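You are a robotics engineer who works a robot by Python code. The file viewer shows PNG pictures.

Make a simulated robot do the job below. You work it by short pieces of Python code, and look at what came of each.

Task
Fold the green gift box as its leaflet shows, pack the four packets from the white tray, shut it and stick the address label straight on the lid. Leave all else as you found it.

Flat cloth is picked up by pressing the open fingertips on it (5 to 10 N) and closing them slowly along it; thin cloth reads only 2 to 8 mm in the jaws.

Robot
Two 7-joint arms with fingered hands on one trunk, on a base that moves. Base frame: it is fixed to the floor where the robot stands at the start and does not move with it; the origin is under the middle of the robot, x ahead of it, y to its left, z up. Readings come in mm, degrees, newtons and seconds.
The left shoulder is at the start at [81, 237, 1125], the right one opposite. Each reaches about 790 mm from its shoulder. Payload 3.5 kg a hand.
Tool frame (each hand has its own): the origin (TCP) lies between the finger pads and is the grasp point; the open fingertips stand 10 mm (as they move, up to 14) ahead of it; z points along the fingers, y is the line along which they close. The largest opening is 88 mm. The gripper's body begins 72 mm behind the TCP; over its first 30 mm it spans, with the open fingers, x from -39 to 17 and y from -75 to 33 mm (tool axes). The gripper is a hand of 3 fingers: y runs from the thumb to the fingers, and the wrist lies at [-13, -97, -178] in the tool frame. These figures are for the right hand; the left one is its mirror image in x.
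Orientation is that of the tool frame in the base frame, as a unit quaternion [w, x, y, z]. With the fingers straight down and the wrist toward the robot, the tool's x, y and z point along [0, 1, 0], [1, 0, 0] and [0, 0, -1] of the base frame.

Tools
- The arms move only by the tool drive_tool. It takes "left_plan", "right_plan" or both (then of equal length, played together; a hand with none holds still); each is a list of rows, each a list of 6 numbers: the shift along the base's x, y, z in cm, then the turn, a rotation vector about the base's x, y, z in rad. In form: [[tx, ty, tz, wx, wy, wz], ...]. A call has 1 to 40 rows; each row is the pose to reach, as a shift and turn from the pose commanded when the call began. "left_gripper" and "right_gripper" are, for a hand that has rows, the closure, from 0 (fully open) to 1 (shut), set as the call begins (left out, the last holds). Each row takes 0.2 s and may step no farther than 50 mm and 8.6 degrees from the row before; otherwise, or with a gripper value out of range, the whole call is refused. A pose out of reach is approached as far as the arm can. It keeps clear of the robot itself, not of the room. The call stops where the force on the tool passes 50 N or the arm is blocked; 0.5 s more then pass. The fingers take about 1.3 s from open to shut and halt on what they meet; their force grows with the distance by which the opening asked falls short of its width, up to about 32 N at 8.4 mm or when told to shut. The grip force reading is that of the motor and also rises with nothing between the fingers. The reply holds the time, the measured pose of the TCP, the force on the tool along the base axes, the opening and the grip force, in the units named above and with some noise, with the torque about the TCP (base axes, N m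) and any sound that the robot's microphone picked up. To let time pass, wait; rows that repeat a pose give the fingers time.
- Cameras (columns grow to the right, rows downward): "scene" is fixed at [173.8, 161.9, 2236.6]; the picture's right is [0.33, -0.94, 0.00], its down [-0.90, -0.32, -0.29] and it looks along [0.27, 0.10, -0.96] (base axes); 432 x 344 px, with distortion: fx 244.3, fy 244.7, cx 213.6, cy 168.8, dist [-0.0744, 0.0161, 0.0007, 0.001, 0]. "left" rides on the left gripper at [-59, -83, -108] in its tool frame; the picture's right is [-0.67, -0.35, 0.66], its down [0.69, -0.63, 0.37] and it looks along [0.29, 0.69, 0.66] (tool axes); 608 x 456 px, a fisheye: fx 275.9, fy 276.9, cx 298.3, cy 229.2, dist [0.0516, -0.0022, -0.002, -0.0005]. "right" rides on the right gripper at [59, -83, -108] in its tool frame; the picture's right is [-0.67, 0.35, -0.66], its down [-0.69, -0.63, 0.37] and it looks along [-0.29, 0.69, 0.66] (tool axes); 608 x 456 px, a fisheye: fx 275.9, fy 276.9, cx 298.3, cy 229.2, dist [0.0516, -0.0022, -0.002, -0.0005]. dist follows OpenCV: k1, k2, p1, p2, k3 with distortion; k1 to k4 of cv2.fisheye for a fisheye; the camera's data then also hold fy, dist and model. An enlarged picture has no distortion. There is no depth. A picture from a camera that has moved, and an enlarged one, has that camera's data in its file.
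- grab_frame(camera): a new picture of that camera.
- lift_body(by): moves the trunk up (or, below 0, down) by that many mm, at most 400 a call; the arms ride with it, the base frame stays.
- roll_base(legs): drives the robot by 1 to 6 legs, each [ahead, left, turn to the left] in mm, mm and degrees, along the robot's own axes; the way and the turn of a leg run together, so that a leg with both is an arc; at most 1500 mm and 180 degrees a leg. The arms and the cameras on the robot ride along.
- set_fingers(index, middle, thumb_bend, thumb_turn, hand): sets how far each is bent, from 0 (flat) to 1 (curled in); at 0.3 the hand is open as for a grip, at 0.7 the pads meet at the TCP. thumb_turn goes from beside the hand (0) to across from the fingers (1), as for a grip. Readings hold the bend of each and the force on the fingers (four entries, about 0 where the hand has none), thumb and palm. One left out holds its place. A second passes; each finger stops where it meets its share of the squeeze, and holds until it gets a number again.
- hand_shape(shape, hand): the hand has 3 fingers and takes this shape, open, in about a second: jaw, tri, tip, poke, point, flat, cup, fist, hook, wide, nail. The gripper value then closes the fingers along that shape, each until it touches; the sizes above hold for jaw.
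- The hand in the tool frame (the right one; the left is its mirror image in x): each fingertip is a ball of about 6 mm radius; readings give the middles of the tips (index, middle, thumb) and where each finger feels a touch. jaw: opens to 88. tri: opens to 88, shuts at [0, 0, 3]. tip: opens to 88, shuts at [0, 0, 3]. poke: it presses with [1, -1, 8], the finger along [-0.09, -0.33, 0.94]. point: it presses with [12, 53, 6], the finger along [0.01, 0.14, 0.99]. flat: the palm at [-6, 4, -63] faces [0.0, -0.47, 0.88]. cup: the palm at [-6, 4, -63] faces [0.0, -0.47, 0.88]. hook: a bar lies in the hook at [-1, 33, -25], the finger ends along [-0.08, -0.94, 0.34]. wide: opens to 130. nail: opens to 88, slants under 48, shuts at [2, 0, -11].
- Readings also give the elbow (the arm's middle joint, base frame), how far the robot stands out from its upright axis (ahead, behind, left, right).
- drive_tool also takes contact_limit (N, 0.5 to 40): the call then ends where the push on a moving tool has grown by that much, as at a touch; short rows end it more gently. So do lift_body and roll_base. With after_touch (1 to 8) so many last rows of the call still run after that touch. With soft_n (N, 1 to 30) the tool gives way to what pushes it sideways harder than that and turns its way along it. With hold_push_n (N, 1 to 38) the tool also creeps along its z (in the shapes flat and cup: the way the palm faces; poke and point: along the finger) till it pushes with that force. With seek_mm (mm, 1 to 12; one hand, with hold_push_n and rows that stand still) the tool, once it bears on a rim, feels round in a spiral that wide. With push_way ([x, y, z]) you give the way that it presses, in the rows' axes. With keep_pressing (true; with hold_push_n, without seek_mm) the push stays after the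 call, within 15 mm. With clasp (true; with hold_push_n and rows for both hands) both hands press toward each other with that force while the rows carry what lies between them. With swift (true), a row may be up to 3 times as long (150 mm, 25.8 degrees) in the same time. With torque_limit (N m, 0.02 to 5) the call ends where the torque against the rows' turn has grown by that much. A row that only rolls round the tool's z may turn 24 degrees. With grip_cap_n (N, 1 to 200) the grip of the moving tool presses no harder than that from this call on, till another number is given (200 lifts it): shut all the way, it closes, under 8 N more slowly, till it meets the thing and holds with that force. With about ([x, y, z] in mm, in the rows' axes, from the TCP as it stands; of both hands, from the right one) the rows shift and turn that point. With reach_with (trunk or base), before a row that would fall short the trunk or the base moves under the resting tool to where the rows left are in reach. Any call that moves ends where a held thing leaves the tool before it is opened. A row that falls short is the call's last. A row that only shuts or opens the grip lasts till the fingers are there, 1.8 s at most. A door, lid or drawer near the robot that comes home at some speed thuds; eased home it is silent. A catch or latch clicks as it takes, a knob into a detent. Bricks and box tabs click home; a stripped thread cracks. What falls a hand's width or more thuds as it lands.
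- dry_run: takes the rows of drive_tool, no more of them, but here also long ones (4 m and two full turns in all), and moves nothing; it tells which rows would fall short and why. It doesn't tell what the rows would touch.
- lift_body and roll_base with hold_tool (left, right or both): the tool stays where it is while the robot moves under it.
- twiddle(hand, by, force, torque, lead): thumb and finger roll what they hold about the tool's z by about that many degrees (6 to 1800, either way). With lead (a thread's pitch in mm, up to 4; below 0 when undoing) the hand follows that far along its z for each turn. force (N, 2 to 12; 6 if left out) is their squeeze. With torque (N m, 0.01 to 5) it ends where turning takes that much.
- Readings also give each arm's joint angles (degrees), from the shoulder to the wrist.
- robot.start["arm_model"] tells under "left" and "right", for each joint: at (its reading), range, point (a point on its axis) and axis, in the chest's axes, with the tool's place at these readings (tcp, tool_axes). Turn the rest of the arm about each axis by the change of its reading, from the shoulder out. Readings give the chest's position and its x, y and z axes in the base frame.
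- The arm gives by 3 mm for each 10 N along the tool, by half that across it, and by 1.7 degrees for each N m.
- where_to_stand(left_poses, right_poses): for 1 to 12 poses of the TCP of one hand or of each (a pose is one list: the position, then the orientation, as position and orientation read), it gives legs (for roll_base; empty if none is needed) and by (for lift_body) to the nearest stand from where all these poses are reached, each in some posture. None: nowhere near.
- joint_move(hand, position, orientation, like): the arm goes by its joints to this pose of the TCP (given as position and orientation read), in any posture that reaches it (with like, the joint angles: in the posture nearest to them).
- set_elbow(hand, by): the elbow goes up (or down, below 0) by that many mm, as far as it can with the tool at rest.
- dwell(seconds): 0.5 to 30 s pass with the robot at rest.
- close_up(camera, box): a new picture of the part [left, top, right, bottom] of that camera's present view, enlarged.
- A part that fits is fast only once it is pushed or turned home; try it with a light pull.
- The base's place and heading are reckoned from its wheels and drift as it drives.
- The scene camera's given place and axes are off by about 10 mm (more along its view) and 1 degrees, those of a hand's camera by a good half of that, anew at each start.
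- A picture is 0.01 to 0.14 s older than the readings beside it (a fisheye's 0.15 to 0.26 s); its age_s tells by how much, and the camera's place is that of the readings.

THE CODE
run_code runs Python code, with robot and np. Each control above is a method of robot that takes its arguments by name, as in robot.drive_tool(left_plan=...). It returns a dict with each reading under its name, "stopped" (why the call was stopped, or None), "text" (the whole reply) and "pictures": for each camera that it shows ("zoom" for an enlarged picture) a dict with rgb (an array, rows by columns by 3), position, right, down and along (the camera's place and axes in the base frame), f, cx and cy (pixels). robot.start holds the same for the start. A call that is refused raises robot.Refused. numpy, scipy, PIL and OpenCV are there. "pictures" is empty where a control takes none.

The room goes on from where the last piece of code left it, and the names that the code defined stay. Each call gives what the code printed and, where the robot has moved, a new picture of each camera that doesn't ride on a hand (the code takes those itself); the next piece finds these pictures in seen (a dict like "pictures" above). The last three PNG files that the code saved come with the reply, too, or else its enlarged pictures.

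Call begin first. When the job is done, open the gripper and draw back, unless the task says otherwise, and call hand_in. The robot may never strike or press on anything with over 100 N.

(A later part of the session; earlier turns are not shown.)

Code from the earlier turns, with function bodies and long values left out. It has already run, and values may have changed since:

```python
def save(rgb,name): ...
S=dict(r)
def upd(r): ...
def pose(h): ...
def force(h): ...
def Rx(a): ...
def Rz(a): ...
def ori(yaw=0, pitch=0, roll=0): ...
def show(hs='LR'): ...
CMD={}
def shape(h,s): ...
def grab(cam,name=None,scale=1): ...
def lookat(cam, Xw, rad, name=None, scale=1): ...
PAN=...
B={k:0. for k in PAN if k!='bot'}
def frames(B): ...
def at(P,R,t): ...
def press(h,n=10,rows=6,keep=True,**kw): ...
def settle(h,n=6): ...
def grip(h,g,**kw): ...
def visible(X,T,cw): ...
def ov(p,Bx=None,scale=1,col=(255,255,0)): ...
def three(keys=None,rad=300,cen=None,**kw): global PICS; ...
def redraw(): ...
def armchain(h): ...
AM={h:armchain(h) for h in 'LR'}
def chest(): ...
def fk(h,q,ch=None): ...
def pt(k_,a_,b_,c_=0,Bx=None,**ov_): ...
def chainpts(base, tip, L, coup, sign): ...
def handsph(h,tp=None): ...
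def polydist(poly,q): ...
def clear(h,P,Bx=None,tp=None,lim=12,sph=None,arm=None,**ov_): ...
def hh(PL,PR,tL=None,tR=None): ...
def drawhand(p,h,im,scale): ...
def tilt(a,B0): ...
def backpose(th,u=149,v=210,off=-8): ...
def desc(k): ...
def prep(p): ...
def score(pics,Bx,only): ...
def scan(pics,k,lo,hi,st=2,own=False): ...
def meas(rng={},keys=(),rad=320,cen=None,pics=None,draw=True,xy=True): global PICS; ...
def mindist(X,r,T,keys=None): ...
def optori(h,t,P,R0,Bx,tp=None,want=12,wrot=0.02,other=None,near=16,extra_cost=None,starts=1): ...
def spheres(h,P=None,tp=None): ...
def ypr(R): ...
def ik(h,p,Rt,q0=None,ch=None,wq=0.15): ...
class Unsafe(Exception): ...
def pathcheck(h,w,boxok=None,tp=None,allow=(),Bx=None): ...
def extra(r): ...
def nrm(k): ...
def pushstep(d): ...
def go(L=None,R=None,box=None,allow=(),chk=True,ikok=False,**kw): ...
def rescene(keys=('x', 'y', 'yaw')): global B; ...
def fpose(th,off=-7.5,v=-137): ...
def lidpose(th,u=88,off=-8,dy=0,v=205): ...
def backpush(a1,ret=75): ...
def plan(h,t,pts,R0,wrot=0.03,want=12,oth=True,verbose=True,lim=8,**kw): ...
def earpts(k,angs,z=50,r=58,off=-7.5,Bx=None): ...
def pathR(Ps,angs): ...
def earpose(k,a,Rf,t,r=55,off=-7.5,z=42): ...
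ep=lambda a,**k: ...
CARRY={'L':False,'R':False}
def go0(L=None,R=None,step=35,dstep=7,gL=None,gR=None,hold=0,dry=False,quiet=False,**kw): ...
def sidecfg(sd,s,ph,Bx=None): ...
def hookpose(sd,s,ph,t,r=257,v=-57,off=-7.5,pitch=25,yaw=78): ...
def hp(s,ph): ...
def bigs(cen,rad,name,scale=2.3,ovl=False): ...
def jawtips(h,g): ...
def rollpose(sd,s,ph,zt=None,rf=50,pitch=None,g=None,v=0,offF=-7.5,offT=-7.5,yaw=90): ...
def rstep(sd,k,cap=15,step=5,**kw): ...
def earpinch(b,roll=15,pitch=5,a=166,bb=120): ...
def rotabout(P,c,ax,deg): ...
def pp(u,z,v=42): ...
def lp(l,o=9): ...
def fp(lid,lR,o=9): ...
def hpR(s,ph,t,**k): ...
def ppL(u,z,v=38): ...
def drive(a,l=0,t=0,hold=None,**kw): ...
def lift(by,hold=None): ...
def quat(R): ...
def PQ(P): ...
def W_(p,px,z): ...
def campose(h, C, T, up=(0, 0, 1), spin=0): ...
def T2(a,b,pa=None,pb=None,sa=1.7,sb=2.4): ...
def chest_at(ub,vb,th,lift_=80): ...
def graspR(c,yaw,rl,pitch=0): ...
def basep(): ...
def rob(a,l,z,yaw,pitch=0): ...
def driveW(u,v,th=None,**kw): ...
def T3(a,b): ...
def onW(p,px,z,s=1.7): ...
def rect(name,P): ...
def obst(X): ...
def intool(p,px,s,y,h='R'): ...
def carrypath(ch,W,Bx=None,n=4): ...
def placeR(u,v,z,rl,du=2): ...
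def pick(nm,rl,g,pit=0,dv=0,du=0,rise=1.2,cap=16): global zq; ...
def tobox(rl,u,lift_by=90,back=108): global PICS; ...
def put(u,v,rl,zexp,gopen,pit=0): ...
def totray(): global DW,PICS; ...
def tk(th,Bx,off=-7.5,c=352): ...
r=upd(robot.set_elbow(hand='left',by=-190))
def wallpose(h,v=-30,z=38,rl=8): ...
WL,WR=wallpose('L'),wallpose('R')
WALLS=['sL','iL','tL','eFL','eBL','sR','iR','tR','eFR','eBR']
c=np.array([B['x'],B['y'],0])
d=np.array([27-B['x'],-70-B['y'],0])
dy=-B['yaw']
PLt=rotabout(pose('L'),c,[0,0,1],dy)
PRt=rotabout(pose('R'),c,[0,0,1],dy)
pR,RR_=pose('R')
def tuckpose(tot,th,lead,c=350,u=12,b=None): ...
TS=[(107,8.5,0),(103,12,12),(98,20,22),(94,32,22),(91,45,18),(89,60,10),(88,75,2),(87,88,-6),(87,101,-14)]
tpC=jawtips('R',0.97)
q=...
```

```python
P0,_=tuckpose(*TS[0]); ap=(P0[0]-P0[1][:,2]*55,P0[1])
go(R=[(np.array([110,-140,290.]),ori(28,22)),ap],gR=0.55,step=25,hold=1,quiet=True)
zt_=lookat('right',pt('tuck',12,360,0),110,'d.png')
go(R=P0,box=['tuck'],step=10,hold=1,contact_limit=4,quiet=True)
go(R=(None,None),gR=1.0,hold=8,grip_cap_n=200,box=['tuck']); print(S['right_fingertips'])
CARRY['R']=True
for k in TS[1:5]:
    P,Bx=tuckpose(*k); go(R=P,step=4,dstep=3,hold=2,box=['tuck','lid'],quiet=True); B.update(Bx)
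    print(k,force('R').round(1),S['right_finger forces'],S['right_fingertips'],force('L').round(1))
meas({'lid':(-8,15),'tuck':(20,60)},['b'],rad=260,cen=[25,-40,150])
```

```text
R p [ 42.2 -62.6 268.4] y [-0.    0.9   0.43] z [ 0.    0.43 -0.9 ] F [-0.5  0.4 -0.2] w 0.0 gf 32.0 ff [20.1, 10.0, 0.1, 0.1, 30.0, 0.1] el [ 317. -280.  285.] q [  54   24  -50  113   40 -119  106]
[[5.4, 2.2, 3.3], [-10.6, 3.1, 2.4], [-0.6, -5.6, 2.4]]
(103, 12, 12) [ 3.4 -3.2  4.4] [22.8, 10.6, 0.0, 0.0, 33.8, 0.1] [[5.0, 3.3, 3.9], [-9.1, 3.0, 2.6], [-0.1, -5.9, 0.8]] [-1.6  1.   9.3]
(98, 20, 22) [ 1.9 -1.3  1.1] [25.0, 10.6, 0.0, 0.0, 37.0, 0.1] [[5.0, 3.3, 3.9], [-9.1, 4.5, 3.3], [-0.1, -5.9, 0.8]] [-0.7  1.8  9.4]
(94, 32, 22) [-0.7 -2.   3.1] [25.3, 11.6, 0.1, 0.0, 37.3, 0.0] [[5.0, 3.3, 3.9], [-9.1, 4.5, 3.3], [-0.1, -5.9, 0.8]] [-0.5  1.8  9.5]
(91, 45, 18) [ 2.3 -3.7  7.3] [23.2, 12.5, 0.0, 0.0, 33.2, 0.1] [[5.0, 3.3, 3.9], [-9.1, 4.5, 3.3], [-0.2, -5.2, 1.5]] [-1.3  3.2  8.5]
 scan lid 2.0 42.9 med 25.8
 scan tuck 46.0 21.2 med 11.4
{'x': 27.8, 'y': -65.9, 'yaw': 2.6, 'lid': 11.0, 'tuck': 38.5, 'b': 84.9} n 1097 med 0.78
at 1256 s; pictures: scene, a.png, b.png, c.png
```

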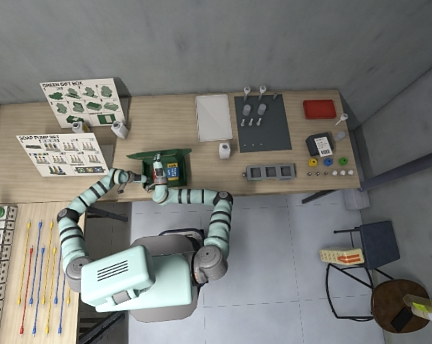

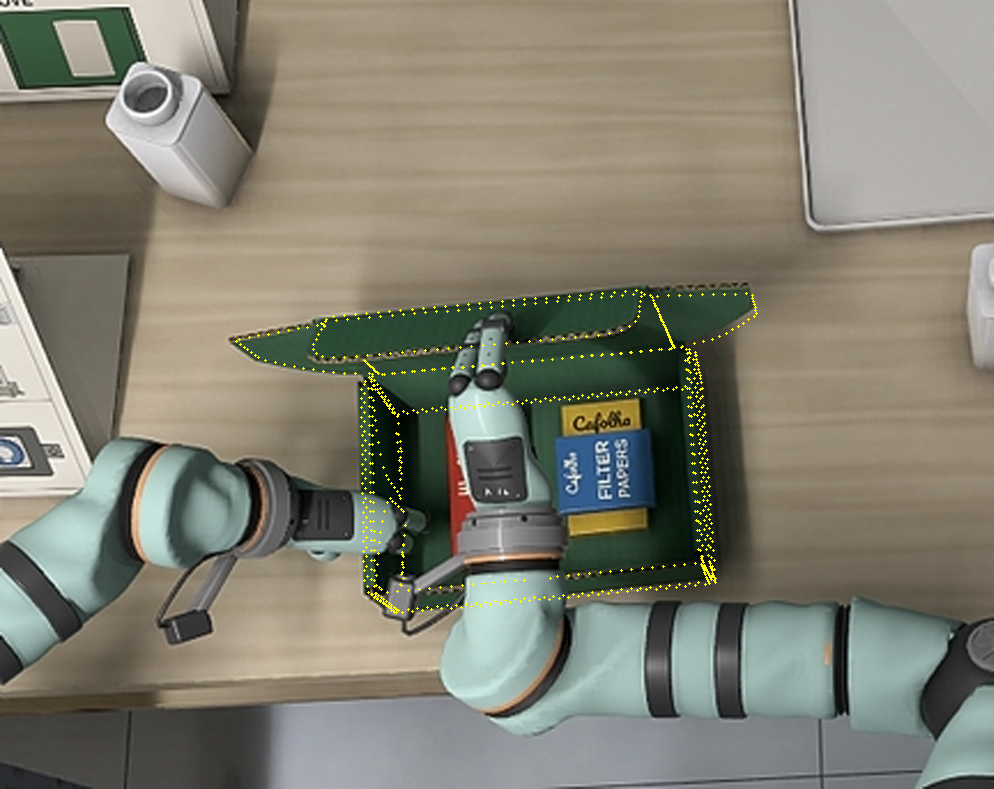

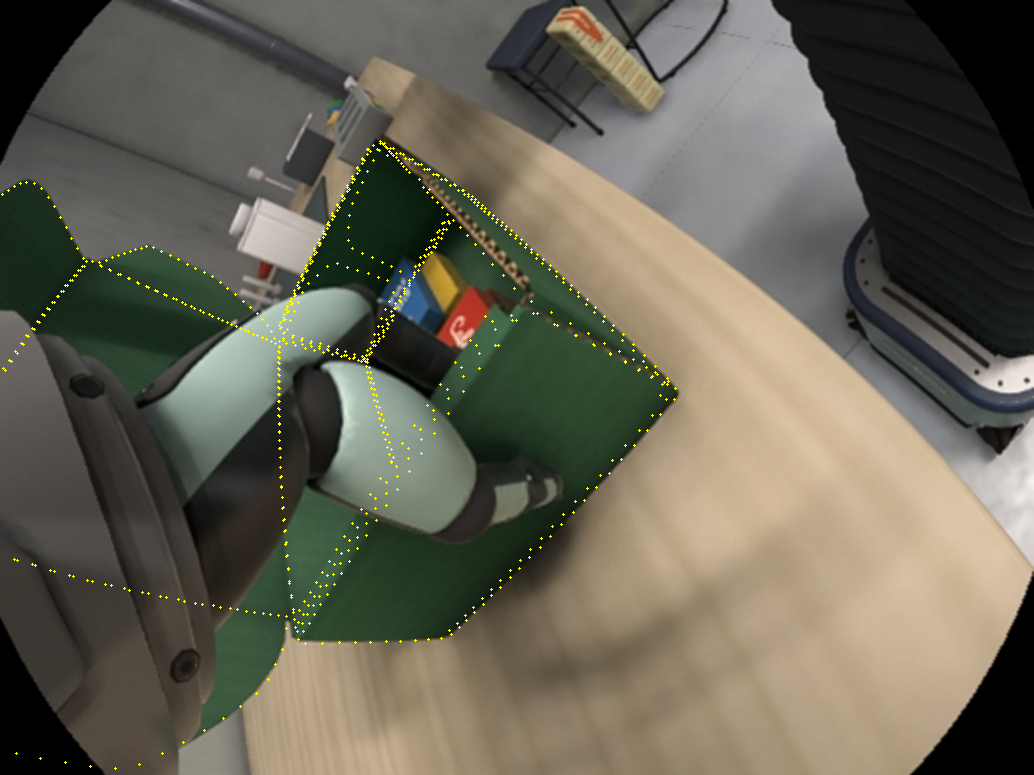

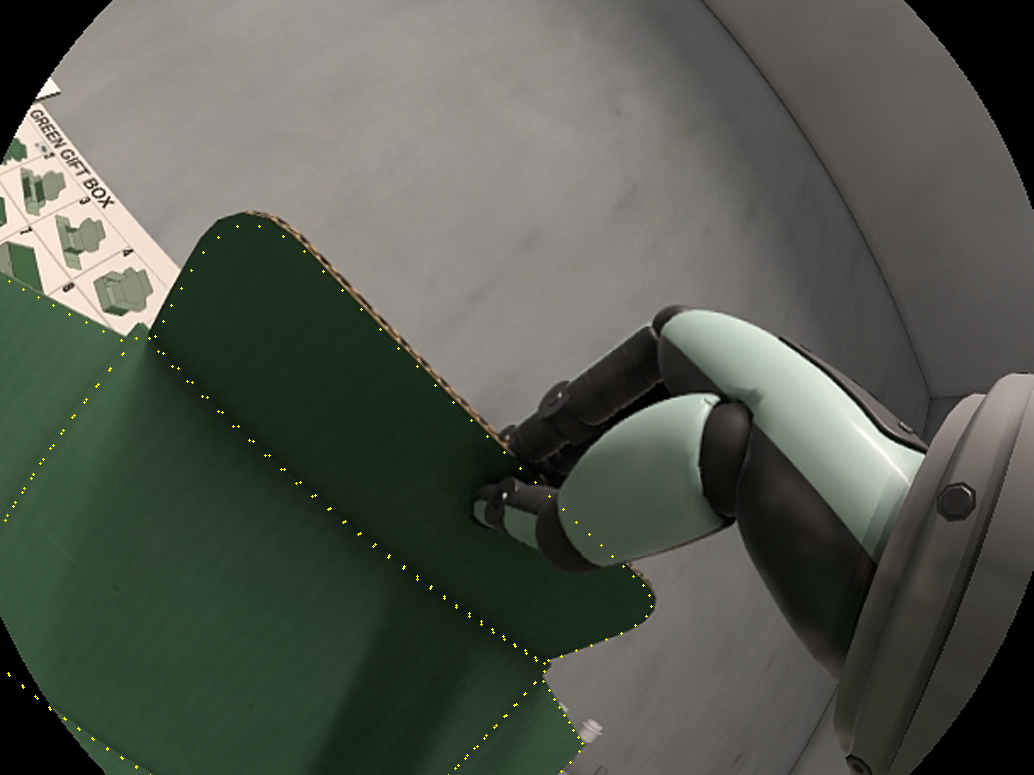

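```python
import linecache
print(B); print(TS)
print(PAN)
print(pose('L'), pose('R'))
```

```text
{'f': 88.97163277235505, 'b': 84.86226273405047, 'eFR': 89.37124824515755, 'eFL': 96.17878665185863, 'eBR': 89.28756586157027, 'eBL': 95.10663851357126, 'lid': 10.99456796934502, 'lR': -2, 'lL': -1, 'tuck': 38.54489119624778, 'sR': 88.27845076170935, 'tR': 85, 'iR': 95, 'sL': 89.02353068290373, 'tL': 85, 'iL': 95, 'x': 27.843674022106423, 'y': -65.87032325312559, 'yaw': 2.561990821839654, 'z': 0, 'rx': 0, 'ry': 0.0}
[(107, 8.5, 0), (103, 12, 12), (98, 20, 22), (94, 32, 22), (91, 45, 18), (89, 60, 10), (88, 75, 2), (87, 88, -6), (87, 101, -14)]
{'bot': (None, None, None, [(-117, -76.5), (117, -76.5), (117, 76.5), (-117, 76.5)]), 'f': ('bot', (0, -76.5), (-1, 0), [(-114.5, -76.5), (-114.5, -149.5), (-11, -149.5), (-7, -141), (0, -138.5), (7, -141), (11, -149.5), (114.5, -149.5), (114.5, -76.5)]), 'b': ('bot', (0, 76.5), (1, 0), [(-114.5, 76.5), (-114.5, 149.5), (114.5, 149.5), (114.5, 76.5)]), 'eFR': ('f', (114.5, 0), (0, -1), [(114.5, -80), (182, -80), (186.5, -84), (186.5, -132), (162, -144), (114.5, -147)]), 'eFL': ('f', (-114.5, 0), (0, 1), [(-114.5, -80), (-182, -80), (-186.5, -84), (-186.5, -132), (-162, -144), (-114.5, -147)]), 'eBR': ('b', (114.5, 0), (0, -1), [(114.5, 80), (182, 80), (186.5, 84), (186.5, 132), (162, 144), (114.5, 147)]), 'eBL': ('b', (-114.5, 0), (0, 1), [(-114.5, 80), (-182, 80), (-186.5, 84), (-186.5, 132), (-162, 144), (-114.5, 147)]), 'lid': ('b', (0, 149.5), (1, 0), [(-106, 149.5), (-106, 299.5), (106, 299.5), (106, 149.5)]), 'lR': ('lid', (106, 0), (0, -1), [(106, 153), (118, 154.5), (138, 166), (153, 186), (170, 216), (170, 270), (106, 293)]), 'lL': ('lid', (-106, 0), (0, 1), [(-106, 153), (-118, 154.5), (-138, 166), (-153, 186), (-170, 216),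 (-170, 270), (-106, 293)]), 'tuck': ('lid', (0, 299.5), (1, 0), [(-101, 299.5), (-101, 346), (-95, 360), (-81, 366), (81, 366), (95, 360), (101, 346), (101, 299.5)]), 'sR': ('bot', (117, 0), (0, -1), [(117, -78), (191.5, -78), (191.5, 78), (117, 78)]), 'tR': ('sR', (191.5, 0), (0, -1), [(191.5, -74), (197, -74), (197, 74), (191.5, 74)]), 'iR': ('tR', (197, 0), (0, -1), [(197, -74), (269, -71), (269, -54), (272, -52), (272, -29), (269, -27), (269, 27), (272, 29), (272, 52), (269, 54), (269, 71), (197, 74)]), 'sL': ('bot', (-117, 0), (0, 1), [(-117, -78), (-191.5, -78), (-191.5, 78), (-117, 78)]), 'tL': ('sL', (-191.5, 0), (0, 1), [(-191.5, -74), (-197, -74), (-197, 74), (-191.5, 74)]), 'iL': ('tL', (-197, 0), (0, 1), [(-197, -74), (-269, -71), (-269, -54), (-272, -52), (-272, -29), (-269, -27), (-269, 27), (-272, 29), (-272, 52), (-269, 54), (-269, 71), (-197, 74)])}
(array([ -86.29, -101.26,   36.5 ]), array([[-0.  ,  1.  , -0.  ],
       [ 0.99,  0.  ,  0.14],
       [ 0.14, -0.  , -0.99]])) (array([ 38.12, -36.04, 262.4 ]), array([[-1.  , -0.  ,  0.  ],
       [ 0.  ,  0.44,  0.9 ],
       [-0.  ,  0.9 , -0.44]]))
at 1256 s; pictures: none, as the robot has not moved
```

```python
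for k in TS[5:7]:
    P,Bx=tuckpose(*k); r=go(R=P,step=4,dstep=3,hold=2,box=['tuck','lid'],quiet=True); B.update(Bx)
    print(k, r['stopped'], force('L'), force('R')); extra(r)
bigs(np.array([30,-40,150]),220,'a.png')
p=grab('left'); save(p['rgb'],'b.png')
p=grab('right'); save(p['rgb'],'c.png')
```

```text
(89, 60, 10) None [-0.59  2.74  9.  ] [ 2.76 -2.99  7.1 ]
(88, 75, 2) None [-1.18  3.42  9.8 ] [ 3.24 -2.11  6.1 ]
at 1259 s; pictures: scene, a.png, b.png, c.png
```

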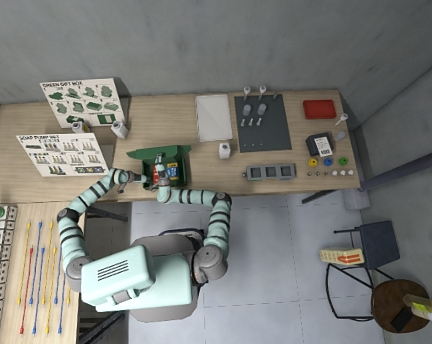

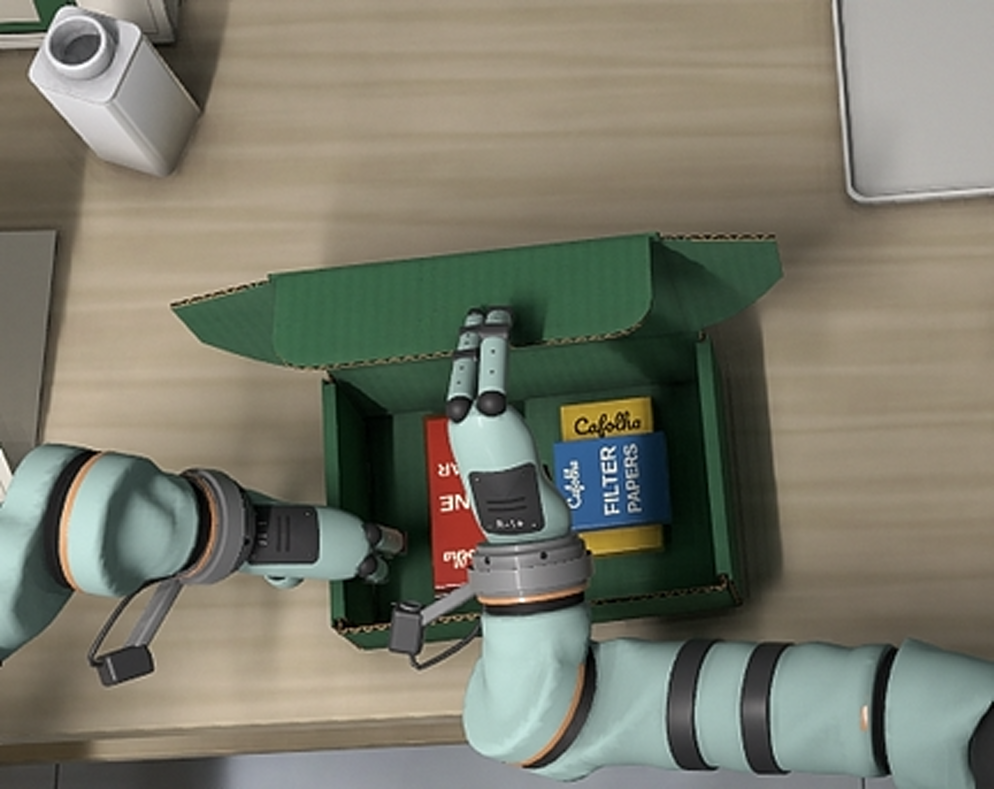

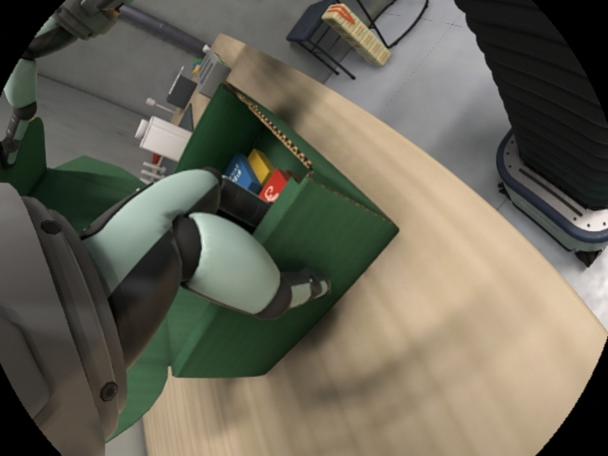

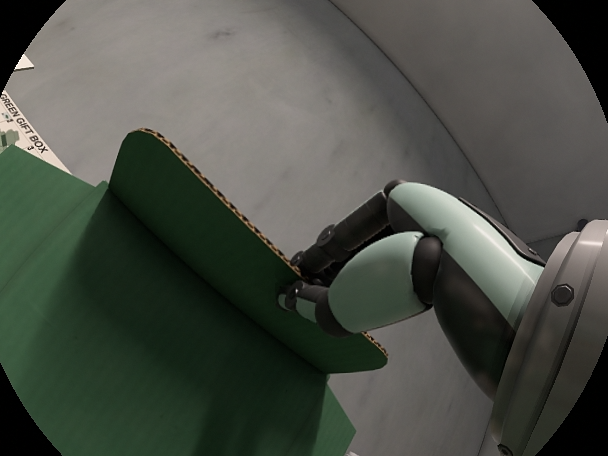

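```python
meas({'yaw':(-2,12),'tuck':(50,90),'lid':(-10,20)},['b','f'])
print({k:round(v,1) for k,v in B.items()})
```

```text
scan yaw 4.0 212.4 med 177.8
 scan tuck 74.0 29.6 med 18.0
 scan lid 4.0 72.4 med 29.8
{'x': 24.6, 'y': -63.7, 'yaw': 3.7, 'tuck': 71.4, 'lid': 5.7, 'b': 83.8, 'f': 88.7} n 1091 med 0.94
{'f': 88.7, 'b': 83.8, 'eFR': 89.4, 'eFL': 96.2, 'eBR': 89.3, 'eBL': 95.1, 'lid': 5.7, 'lR': -2, 'lL': -1, 'tuck': 71.4, 'sR': 88.3, 'tR': 85, 'iR': 95, 'sL': 89.0, 'tL': 85, 'iL': 95, 'x': 24.6, 'y': -63.7, 'yaw': 3.7, 'z': 0, 'rx': 0, 'ry': 0.0}
at 1259 s; pictures: a.png, b.png, c.png
```

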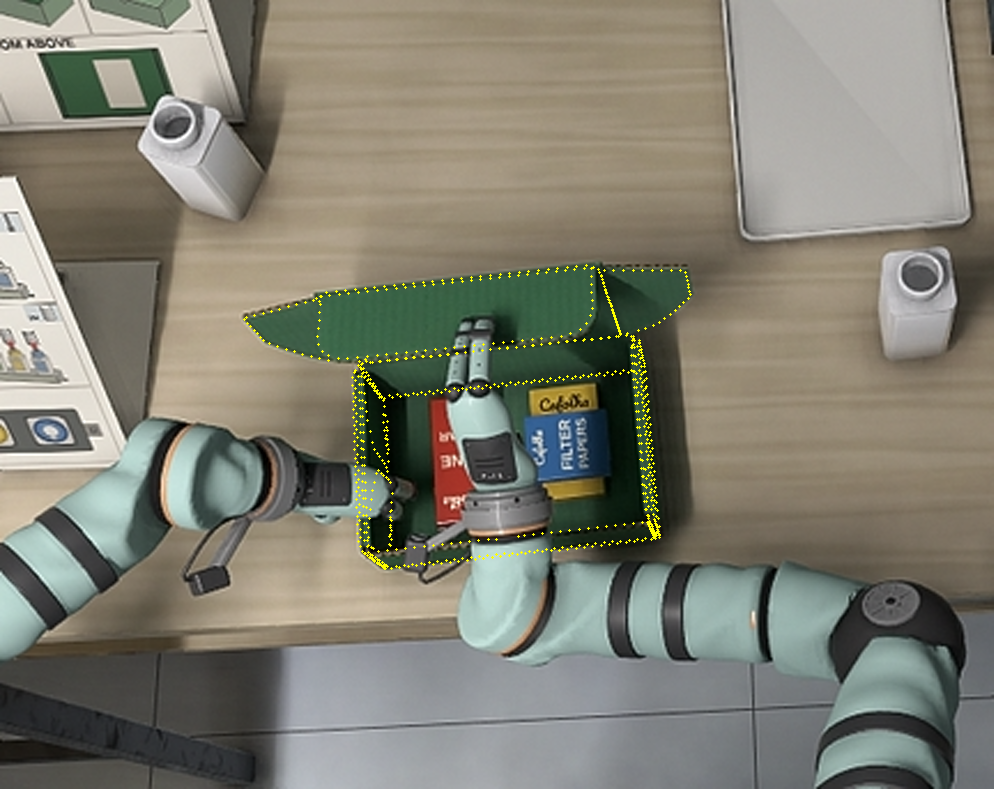

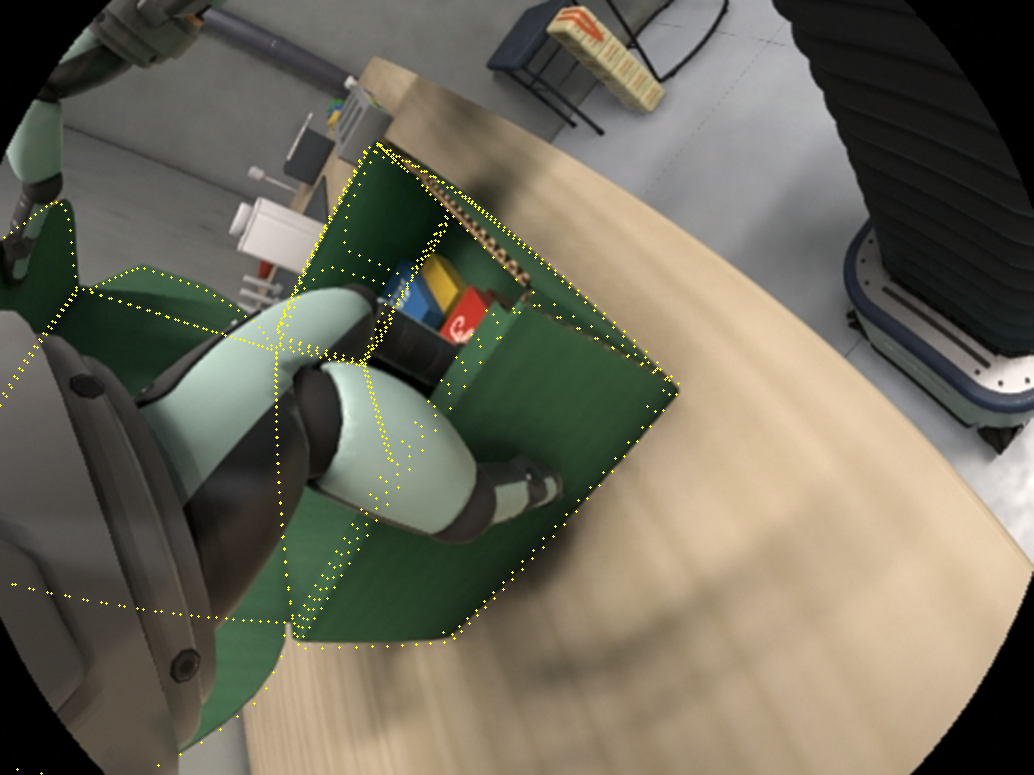

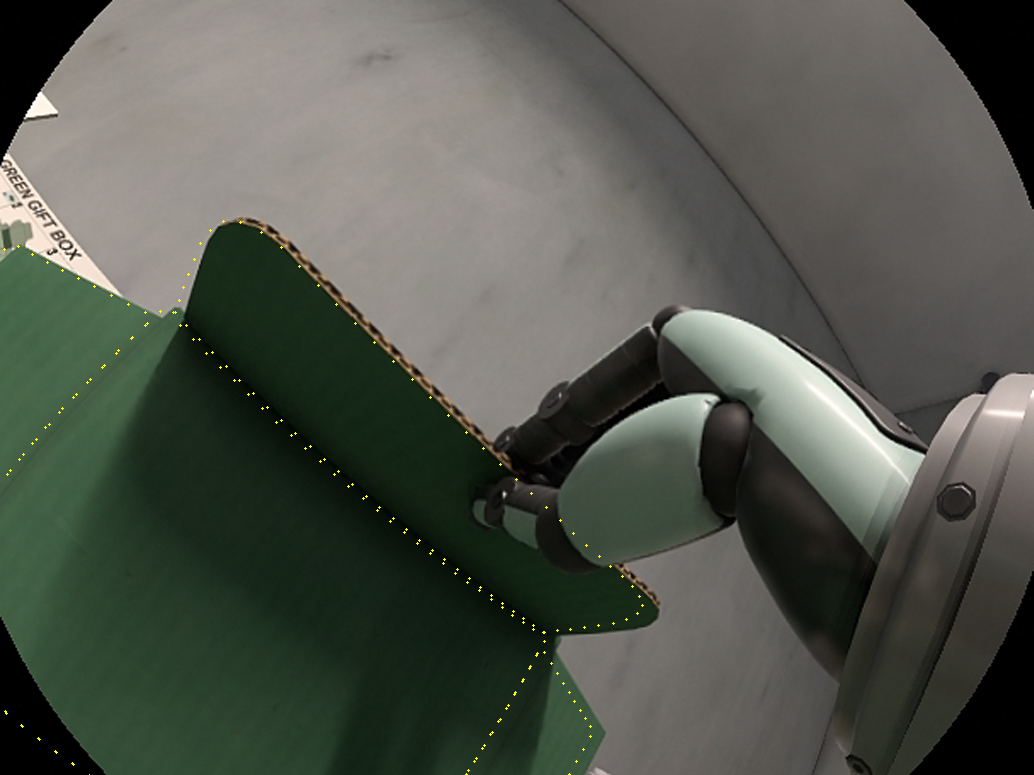

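```python
def inpanel(k,X,Bx=None):
    R,t=frames(B if Bx is None else Bx)[k]; return R.T@(np.array(X)-t)
PR=pose('R'); Xg=PR[0]+PR[1]@np.array([0,0,3.]); g=inpanel('tuck',Xg); print(g, CMD.get('R')[0]-PR[0])
for k in [(88,87,-6),(87.5,100,-14)]:
    P,Bx=tuckpose(*k,c=g[1],u=g[0]); print(P[0]-PR[0])
    r=go(R=P,step=4,dstep=3,hold=2,box=['tuck','lid'],quiet=True); B.update(Bx)
    print(k, r['stopped'], force('L'), force('R')); extra(r)
meas({'yaw':(0,12),'tuck':(80,115),'lid':(-10,20)},['b','f'])
print({k:round(v,1) for k,v in B.items()})
```

```text
[ 16.32 350.43   0.73] [-0.49  0.   -1.13]
[  0.04   0.12 -11.66]
(88, 87, -6) None [-0.37  4.05  9.9 ] [ 0.55 -2.07  6.2 ]
[ -0.05   1.63 -23.03]
(87.5, 100, -14) None [-0.28  4.78  8.8 ] [ 2.76 -1.69  7.3 ]
 scan yaw 4.0 241.2 med 188.3
 scan tuck 104.0 34.6 med 28.0
 scan lid 2.0 75.9 med 25.7
{'x': 24.0, 'y': -64.2, 'yaw': 3.6, 'tuck': 101.2, 'lid': 2.3, 'b': 84.4, 'f': 88.9} n 1028 med 0.86
{'f': 88.9, 'b': 84.4, 'eFR': 89.4, 'eFL': 96.2, 'eBR': 89.3, 'eBL': 95.1, 'lid': 2.3, 'lR': -2, 'lL': -1, 'tuck': 101.2, 'sR': 88.3, 'tR': 85, 'iR': 95, 'sL': 89.0, 'tL': 85, 'iL': 95, 'x': 24.0, 'y': -64.2, 'yaw': 3.6, 'z': 0, 'rx': 0, 'ry': 0.0}
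at 1261 s; pictures: scene, a.png, b.png, c.png
```

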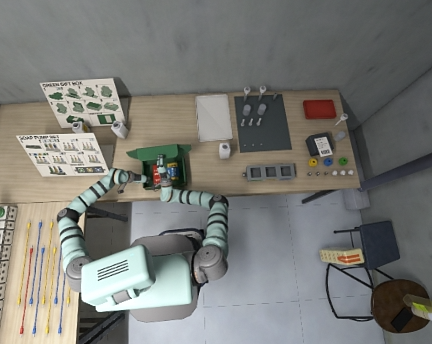

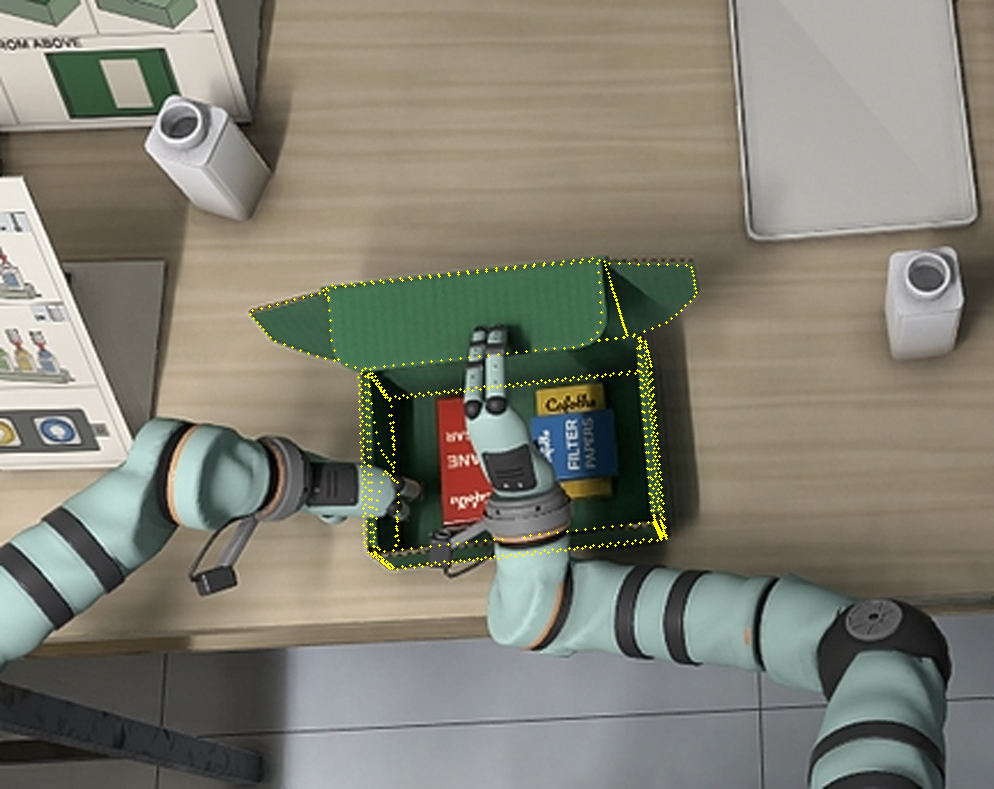

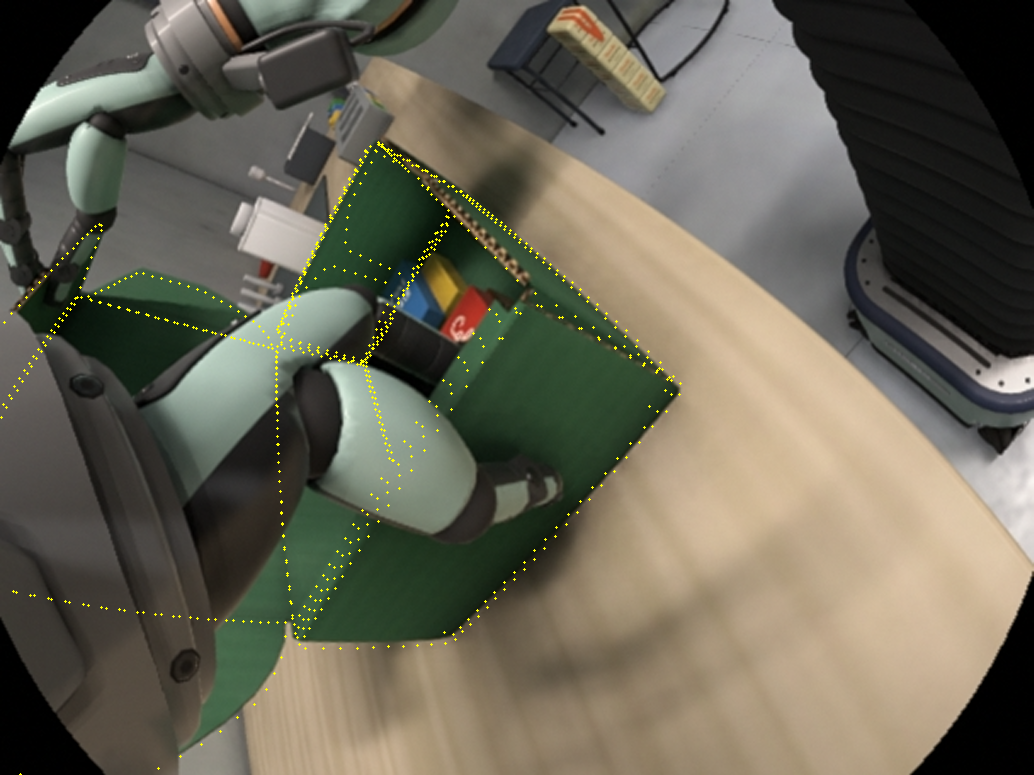

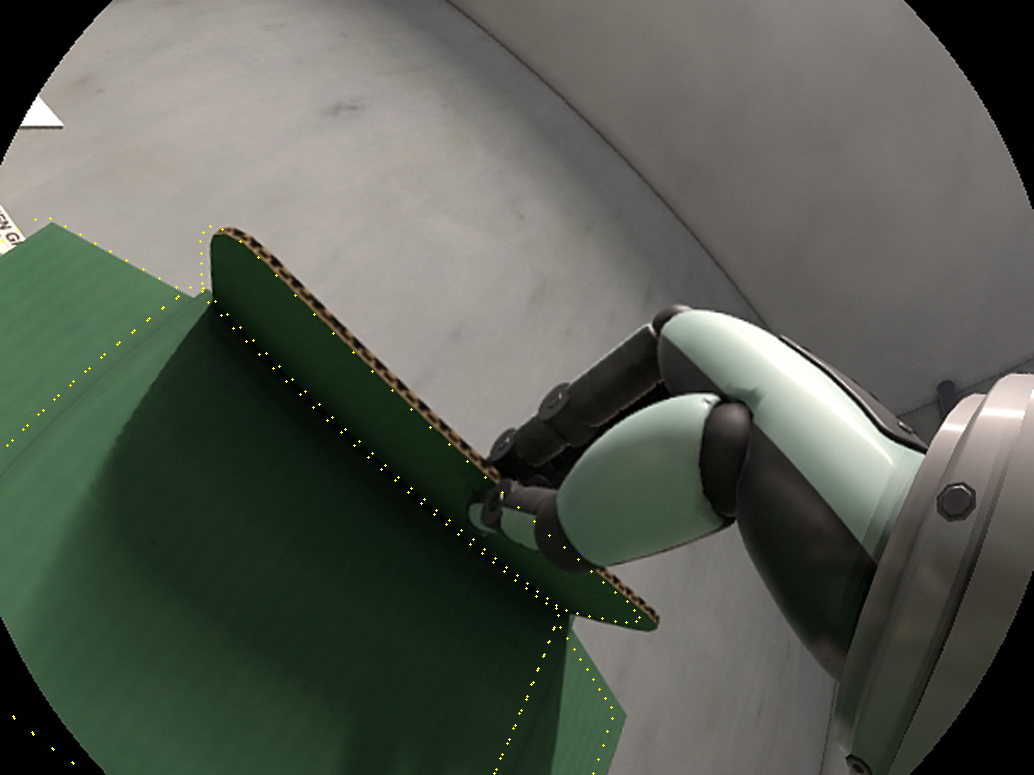

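```python
PR=pose('R'); Xg=PR[0]+PR[1]@np.array([0,0,3.]); g=inpanel('tuck',Xg); print(g)
P,Bx=tuckpose(87,93,-9,c=g[1],u=g[0]); r=go(R=P,step=4,dstep=3,hold=2,box=['tuck','lid'],quiet=True); B.update(Bx); print(force('L'),force('R'))
PL=pose('L'); go(L=(PL[0]+[0,0,1.5],PL[1]),box=True,hold=2,quiet=True); print(force('L'),force('R'))
CARRY['L']=False
grip('L',0.68,box=True); show()
PL=pose('L'); W1=(PL[0]+[0,0,75],PL[1]); W2=(PL[0]+[-110,0,110],PL[1])
print(hh(W1,pose('R')),hh(W2,pose('R')), pathcheck('L',[W1,W2]))
TPT=None
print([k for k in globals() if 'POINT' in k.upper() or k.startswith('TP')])
```

```text
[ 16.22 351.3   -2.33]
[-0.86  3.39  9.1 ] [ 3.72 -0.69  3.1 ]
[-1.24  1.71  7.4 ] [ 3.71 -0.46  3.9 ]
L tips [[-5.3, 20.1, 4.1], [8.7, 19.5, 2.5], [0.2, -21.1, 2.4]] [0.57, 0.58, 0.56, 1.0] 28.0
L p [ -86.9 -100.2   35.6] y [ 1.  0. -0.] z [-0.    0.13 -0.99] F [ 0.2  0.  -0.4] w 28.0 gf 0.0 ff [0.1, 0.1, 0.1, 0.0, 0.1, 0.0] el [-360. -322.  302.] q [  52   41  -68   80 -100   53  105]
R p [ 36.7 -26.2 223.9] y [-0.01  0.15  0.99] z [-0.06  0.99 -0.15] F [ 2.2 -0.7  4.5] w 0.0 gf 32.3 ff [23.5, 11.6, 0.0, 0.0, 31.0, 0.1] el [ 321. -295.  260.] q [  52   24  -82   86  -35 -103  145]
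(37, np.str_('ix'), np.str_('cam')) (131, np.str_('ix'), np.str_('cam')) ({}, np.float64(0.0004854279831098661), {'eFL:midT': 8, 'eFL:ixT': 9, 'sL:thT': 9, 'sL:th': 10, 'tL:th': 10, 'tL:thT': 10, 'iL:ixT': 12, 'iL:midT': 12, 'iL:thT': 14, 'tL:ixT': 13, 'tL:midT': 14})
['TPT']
at 1267 s; pictures: scene
```

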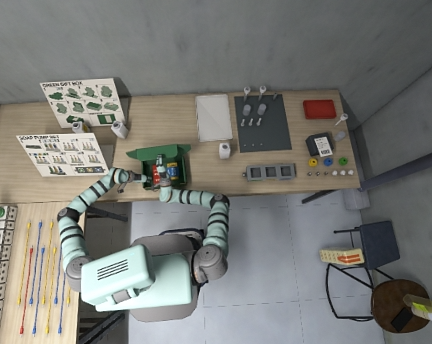

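```python
go(L=[W1,W2],step=20,hold=1)
shape('L','point'); settle('L')
meas({'yaw':(0,10),'lL':(-10,10)},['b','lid','tuck','lR'])
tL=np.array(S['left_fingertips'][0])
def flappose(h,th,d=50,s=90,off=-7.5,R=None,t=None):
    k='l'+h; sx=1 if h=='R' else -1; Bx={**B,k:th}
    return at(pt(k,sx*(106+d),149.5+s,off,Bx=Bx),R,t),Bx
q=None
for th in (0,25,50,75,100,110):
    P,Bx=flappose('L',th,R=ori(B['yaw']-90,12),t=tL); q,e,er,J=ik('L',*P,q); print(th,P[0].round(),q.round(),round(e),clear('L',P,Bx=Bx,arm=J,lim=20),hh(P,pose('R')))
```

```text
L p [-196.7 -102.5  141.7] y [ 1.   -0.01 -0.  ] z [-0.    0.12 -0.99] F [-0.  -0.3  0. ] w 28.0 gf 0.1 ff [0.1, 0.0, 0.0, 0.0, 0.0, 0.0] el [-436. -355.  375.] q [ 55  61 -61  90 -89  65  94]
L tips [[-10.9, 52.9, 0.1], [8.0, -6.4, -48.0], [-15.0, 26.0, -22.8]] [0.29, 1.0, 0.98, 0.87] 80.6
 scan yaw 4.0 260.4 med 209.3
 scan lL 2.0 9.8 med 4.1
{'x': 23.8, 'y': -63.5, 'yaw': 4.5, 'lL': -0.3, 'b': 83.6, 'lid': 4.0, 'tuck': 94.0, 'lR': -1.6} n 1162 med 0.93
0 [-192.   27.  153.] [ 74.  28. -69.  12. -73.  96.  50.] 4 {'lL:ix': 0, 'lL:ixT': 0, 'lL:thT': 10} (173, np.str_('ix'), np.str_('ixT'))
25 [-188.    5.  154.] [ 69.  38. -67.  35. -72.  87.  63.] 0 {'lL:ixT': 0, 'lL:ix': 1, 'lL:thT': 15} (165, np.str_('ix'), np.str_('ixT'))
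50 [-176.  -13.  154.] [ 66.  43. -65.  49. -72.  80.  72.] 0 {'lL:ixT': 0, 'lL:ix': 2} (152, np.str_('ixT'), np.str_('cam'))
75 [-158.  -25.  155.] [ 64.  45. -65.  57. -72.  75.  78.] 0 {'lL:ixT': 0, 'lL:ix': 2} (132, np.str_('ixT'), np.str_('cam'))
100 [-136.  -27.  155.] [ 64.  44. -65.  59. -73.  72.  82.] 0 {'lL:ixT': 0, 'lL:ix': 2, 'tuck:ix': 19} (114, np.str_('ix'), np.str_('ixT'))
110 [-127.  -25.  155.] [ 65.  43. -65.  59. -73.  72.  83.] 0 {'lL:ixT': 0, 'lL:ix': 2, 'tuck:ix': 13} (106, np.str_('ix'), np.str_('ixT'))
at 1273 s; pictures: scene, a.png, b.png, c.png
```

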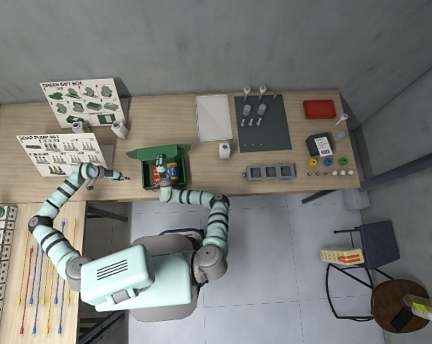

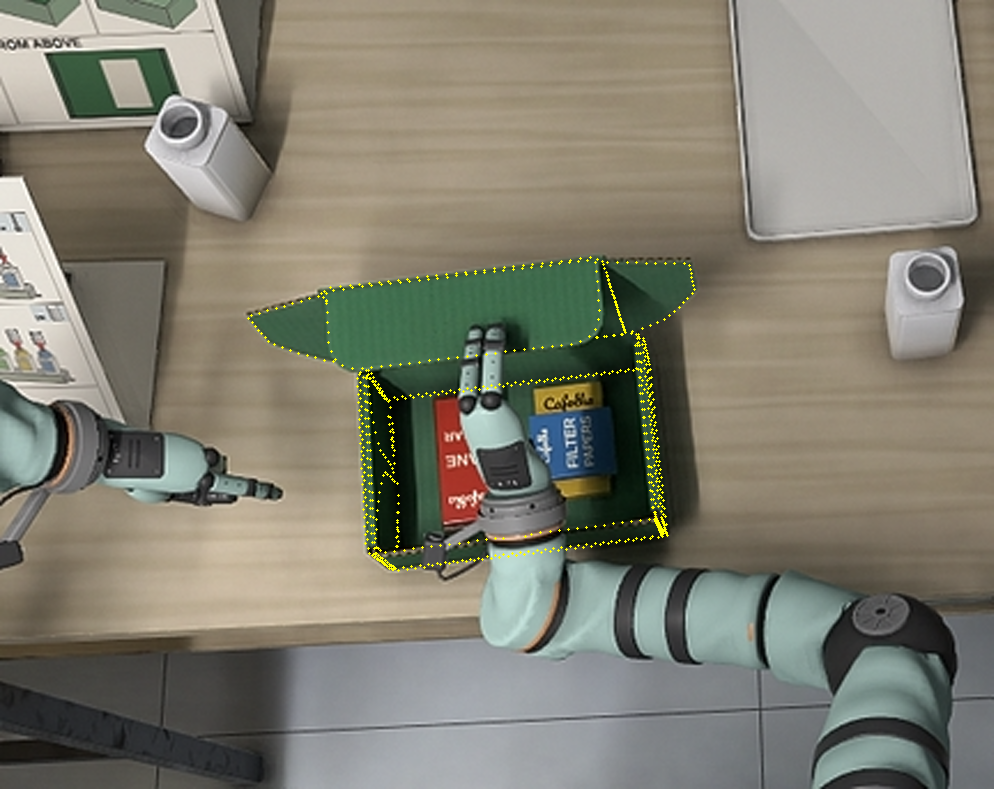

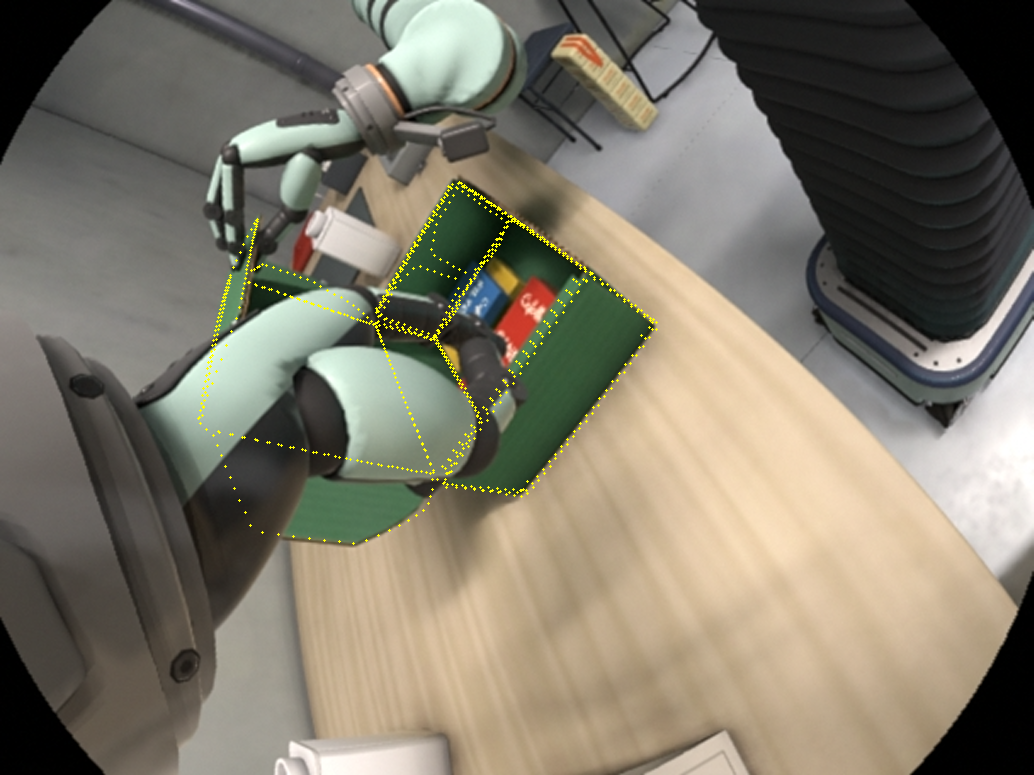

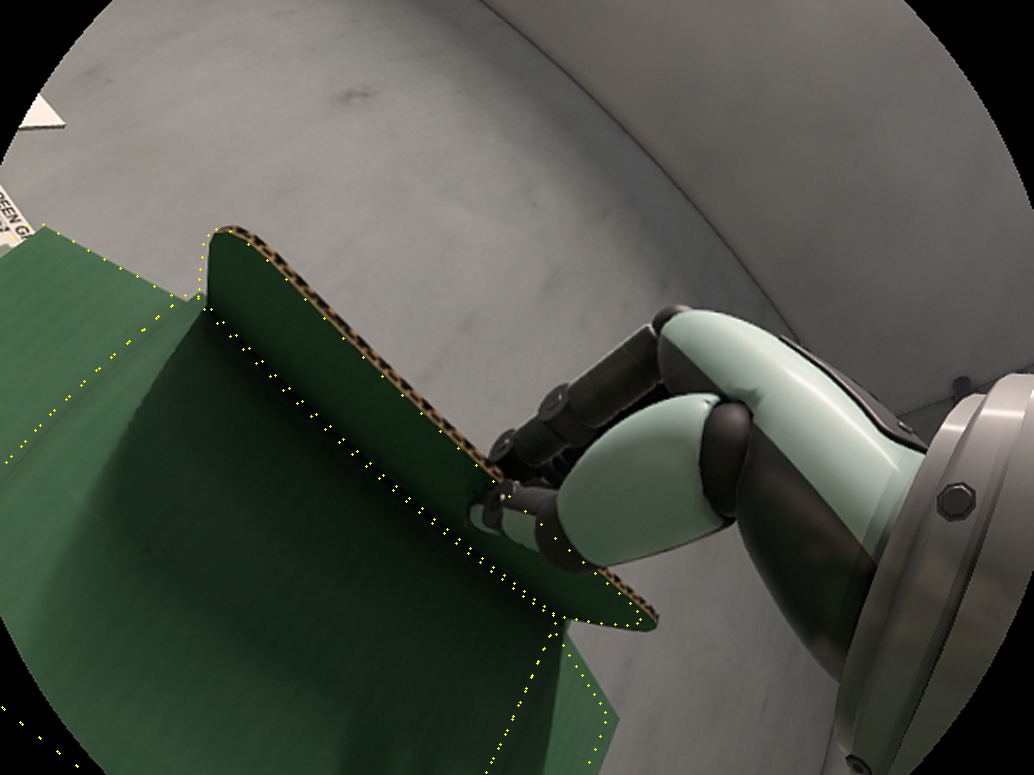

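```python
for yw,pi_ in ((-80,15),(-75,15),(-70,15),(-75,22),(-65,10)):
    q=None; print(yw,pi_)
    for th,off in ((0,-20),(0,-7.5),(25,-7.5),(50,-7.5),(100,-7.5)):
        P,Bx=flappose('L',th,off=off,R=ori(B['yaw']+yw,pi_),t=tL); q,e,er,J=ik('L',*P,q); print('  ',th,P[0].round(),q.round(),round(e),clear('L',P,Bx=Bx,arm=J,lim=14),hh(P,pose('R'))[0])
```

```text
-80 15
   0 [-192.   30.  150.] [ 66.  35. -55.  30. -78.  83.  68.] 0 {'lL:ix': 11, 'lL:ixT': 12, 'lL:thT': 12} 178
   0 [-191.   18.  150.] [ 62.  39. -54.  41. -78.  79.  75.] 0 {'lL:ix': -1, 'lL:ixT': 0, 'lL:thT': 9} 174
   25 [-188.   -4.  151.] [ 58.  45. -53.  54. -78.  74.  82.] 0 {'lL:ixT': 0, 'lL:ix': 1, 'lL:thT': 14} 166
   50 [-176.  -22.  152.] [ 55.  48. -52.  63. -79.  69.  89.] 0 {'lL:ixT': 0, 'lL:ix': 2} 152
   100 [-136.  -36.  152.] [ 54.  47. -53.  71. -82.  63.  99.] 0 {'lL:ixT': 0, 'lL:ix': 3} 115
-75 15
   0 [-192.   26.  150.] [ 61.  40. -53.  44. -78.  73.  82.] 0 {'lL:ix': 10, 'lL:thT': 10, 'lL:ixT': 12} 178
   0 [-191.   13.  150.] [ 59.  43. -53.  51. -78.  70.  86.] 0 {'lL:ix': -2, 'lL:ixT': -1, 'lL:thT': 9} 173
   25 [-188.   -8.  151.] [ 55.  48. -52.  62. -78.  66.  92.] 0 {'lL:ixT': 0, 'lL:ix': 1, 'lL:thT': 13} 166
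   50 [-176.  -27.  152.] [ 53.  50. -52.  70. -80.  62.  98.] 0 {'lL:ixT': 0, 'lL:ix': 2} 152
   100 [-135.  -41.  152.] [ 53.  49. -53.  77. -83.  56. 108.] 0 {'lL:ixT': 0, 'lL:ix': 3} 115
-70 15
   0 [-191.   21.  150.] [ 58.  44. -53.  53. -78.  64.  93.] 0 {'lL:thT': 8, 'lL:ix': 9, 'lL:ixT': 12} 178
   0 [-190.    9.  150.] [ 56.  47. -52.  59. -79.  62.  96.] 0 {'lL:ix': -3, 'lL:ixT': -1, 'lL:thT': 9} 173
   25 [-187.  -13.  151.] [ 53.  50. -52.  69. -80.  59. 102.] 0 {'lL:ixT': 0, 'lL:ix': 1, 'lL:thT': 12} 166
   50 [-175.  -31.  152.] [ 51.  53. -52.  76. -81.  55. 108.] 0 {'lL:ixT': 0, 'lL:ix': 2} 152
   100 [-135.  -45.  152.] [ 52.  52. -54.  83. -86.  50. 119.] 0 {'lL:ixT': 0, 'lL:ix': 3} 115
-75 22
   0 [-190.   26.  143.] [ 59.  38. -49.  40. -73.  74.  74.] 0 {'lL:ix': 9, 'lL:ixT': 11, 'lL:thT': 11} 179
   0 [-189.   14.  144.] [ 56.  42. -48.  48. -73.  71.  78.] 0 {'lL:ix': -3, 'lL:ixT': -1, 'lL:thT': 11} 175
   25 [-186.   -8.  145.] [ 51.  46. -47.  59. -74.  66.  84.] 0 {'lL:ixT': 0, 'lL:ix': 1} 168
   50 [-174.  -26.  146.] [ 49.  48. -47.  68. -74.  62.  90.] 0 {'lL:ixT': 0, 'lL:ix': 3} 152
   100 [-133.  -40.  146.] [ 48.  48. -48.  75. -77.  55. 100.] 0 {'lL:ixT': 0, 'lL:ix': 4} 116
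-65 10
   0 [-191.   16.  154.] [ 59.  47. -56.  62. -84.  59. 109.] 0 {'lL:thT': 5, 'lL:ix': 9, 'lL:ixT': 12} 177
   0 [-190.    4.  155.] [ 58.  50. -56.  67. -85.  57. 112.] 0 {'lL:ix': -3, 'lL:ixT': -1, 'lL:thT': 8} 172
   25 [-187.  -18.  155.] [ 55.  53. -56.  75. -87.  54. 118.] 0 {'lL:ix': 0, 'lL:ixT': 0, 'lL:thT': 9} 165
   50 [-175.  -36.  156.] [ 54.  55. -56.  82. -89.  51. 124.] 0 {'lL:ixT': 0, 'lL:ix': 1} 152
   100 [-134.  -50.  157.] [ 55.  54. -58.  88. -96.  48. 136.] 0 {'lL:ixT': 0, 'lL:ix': 2} 114
at 1273 s; pictures: none, as the robot has not moved
```

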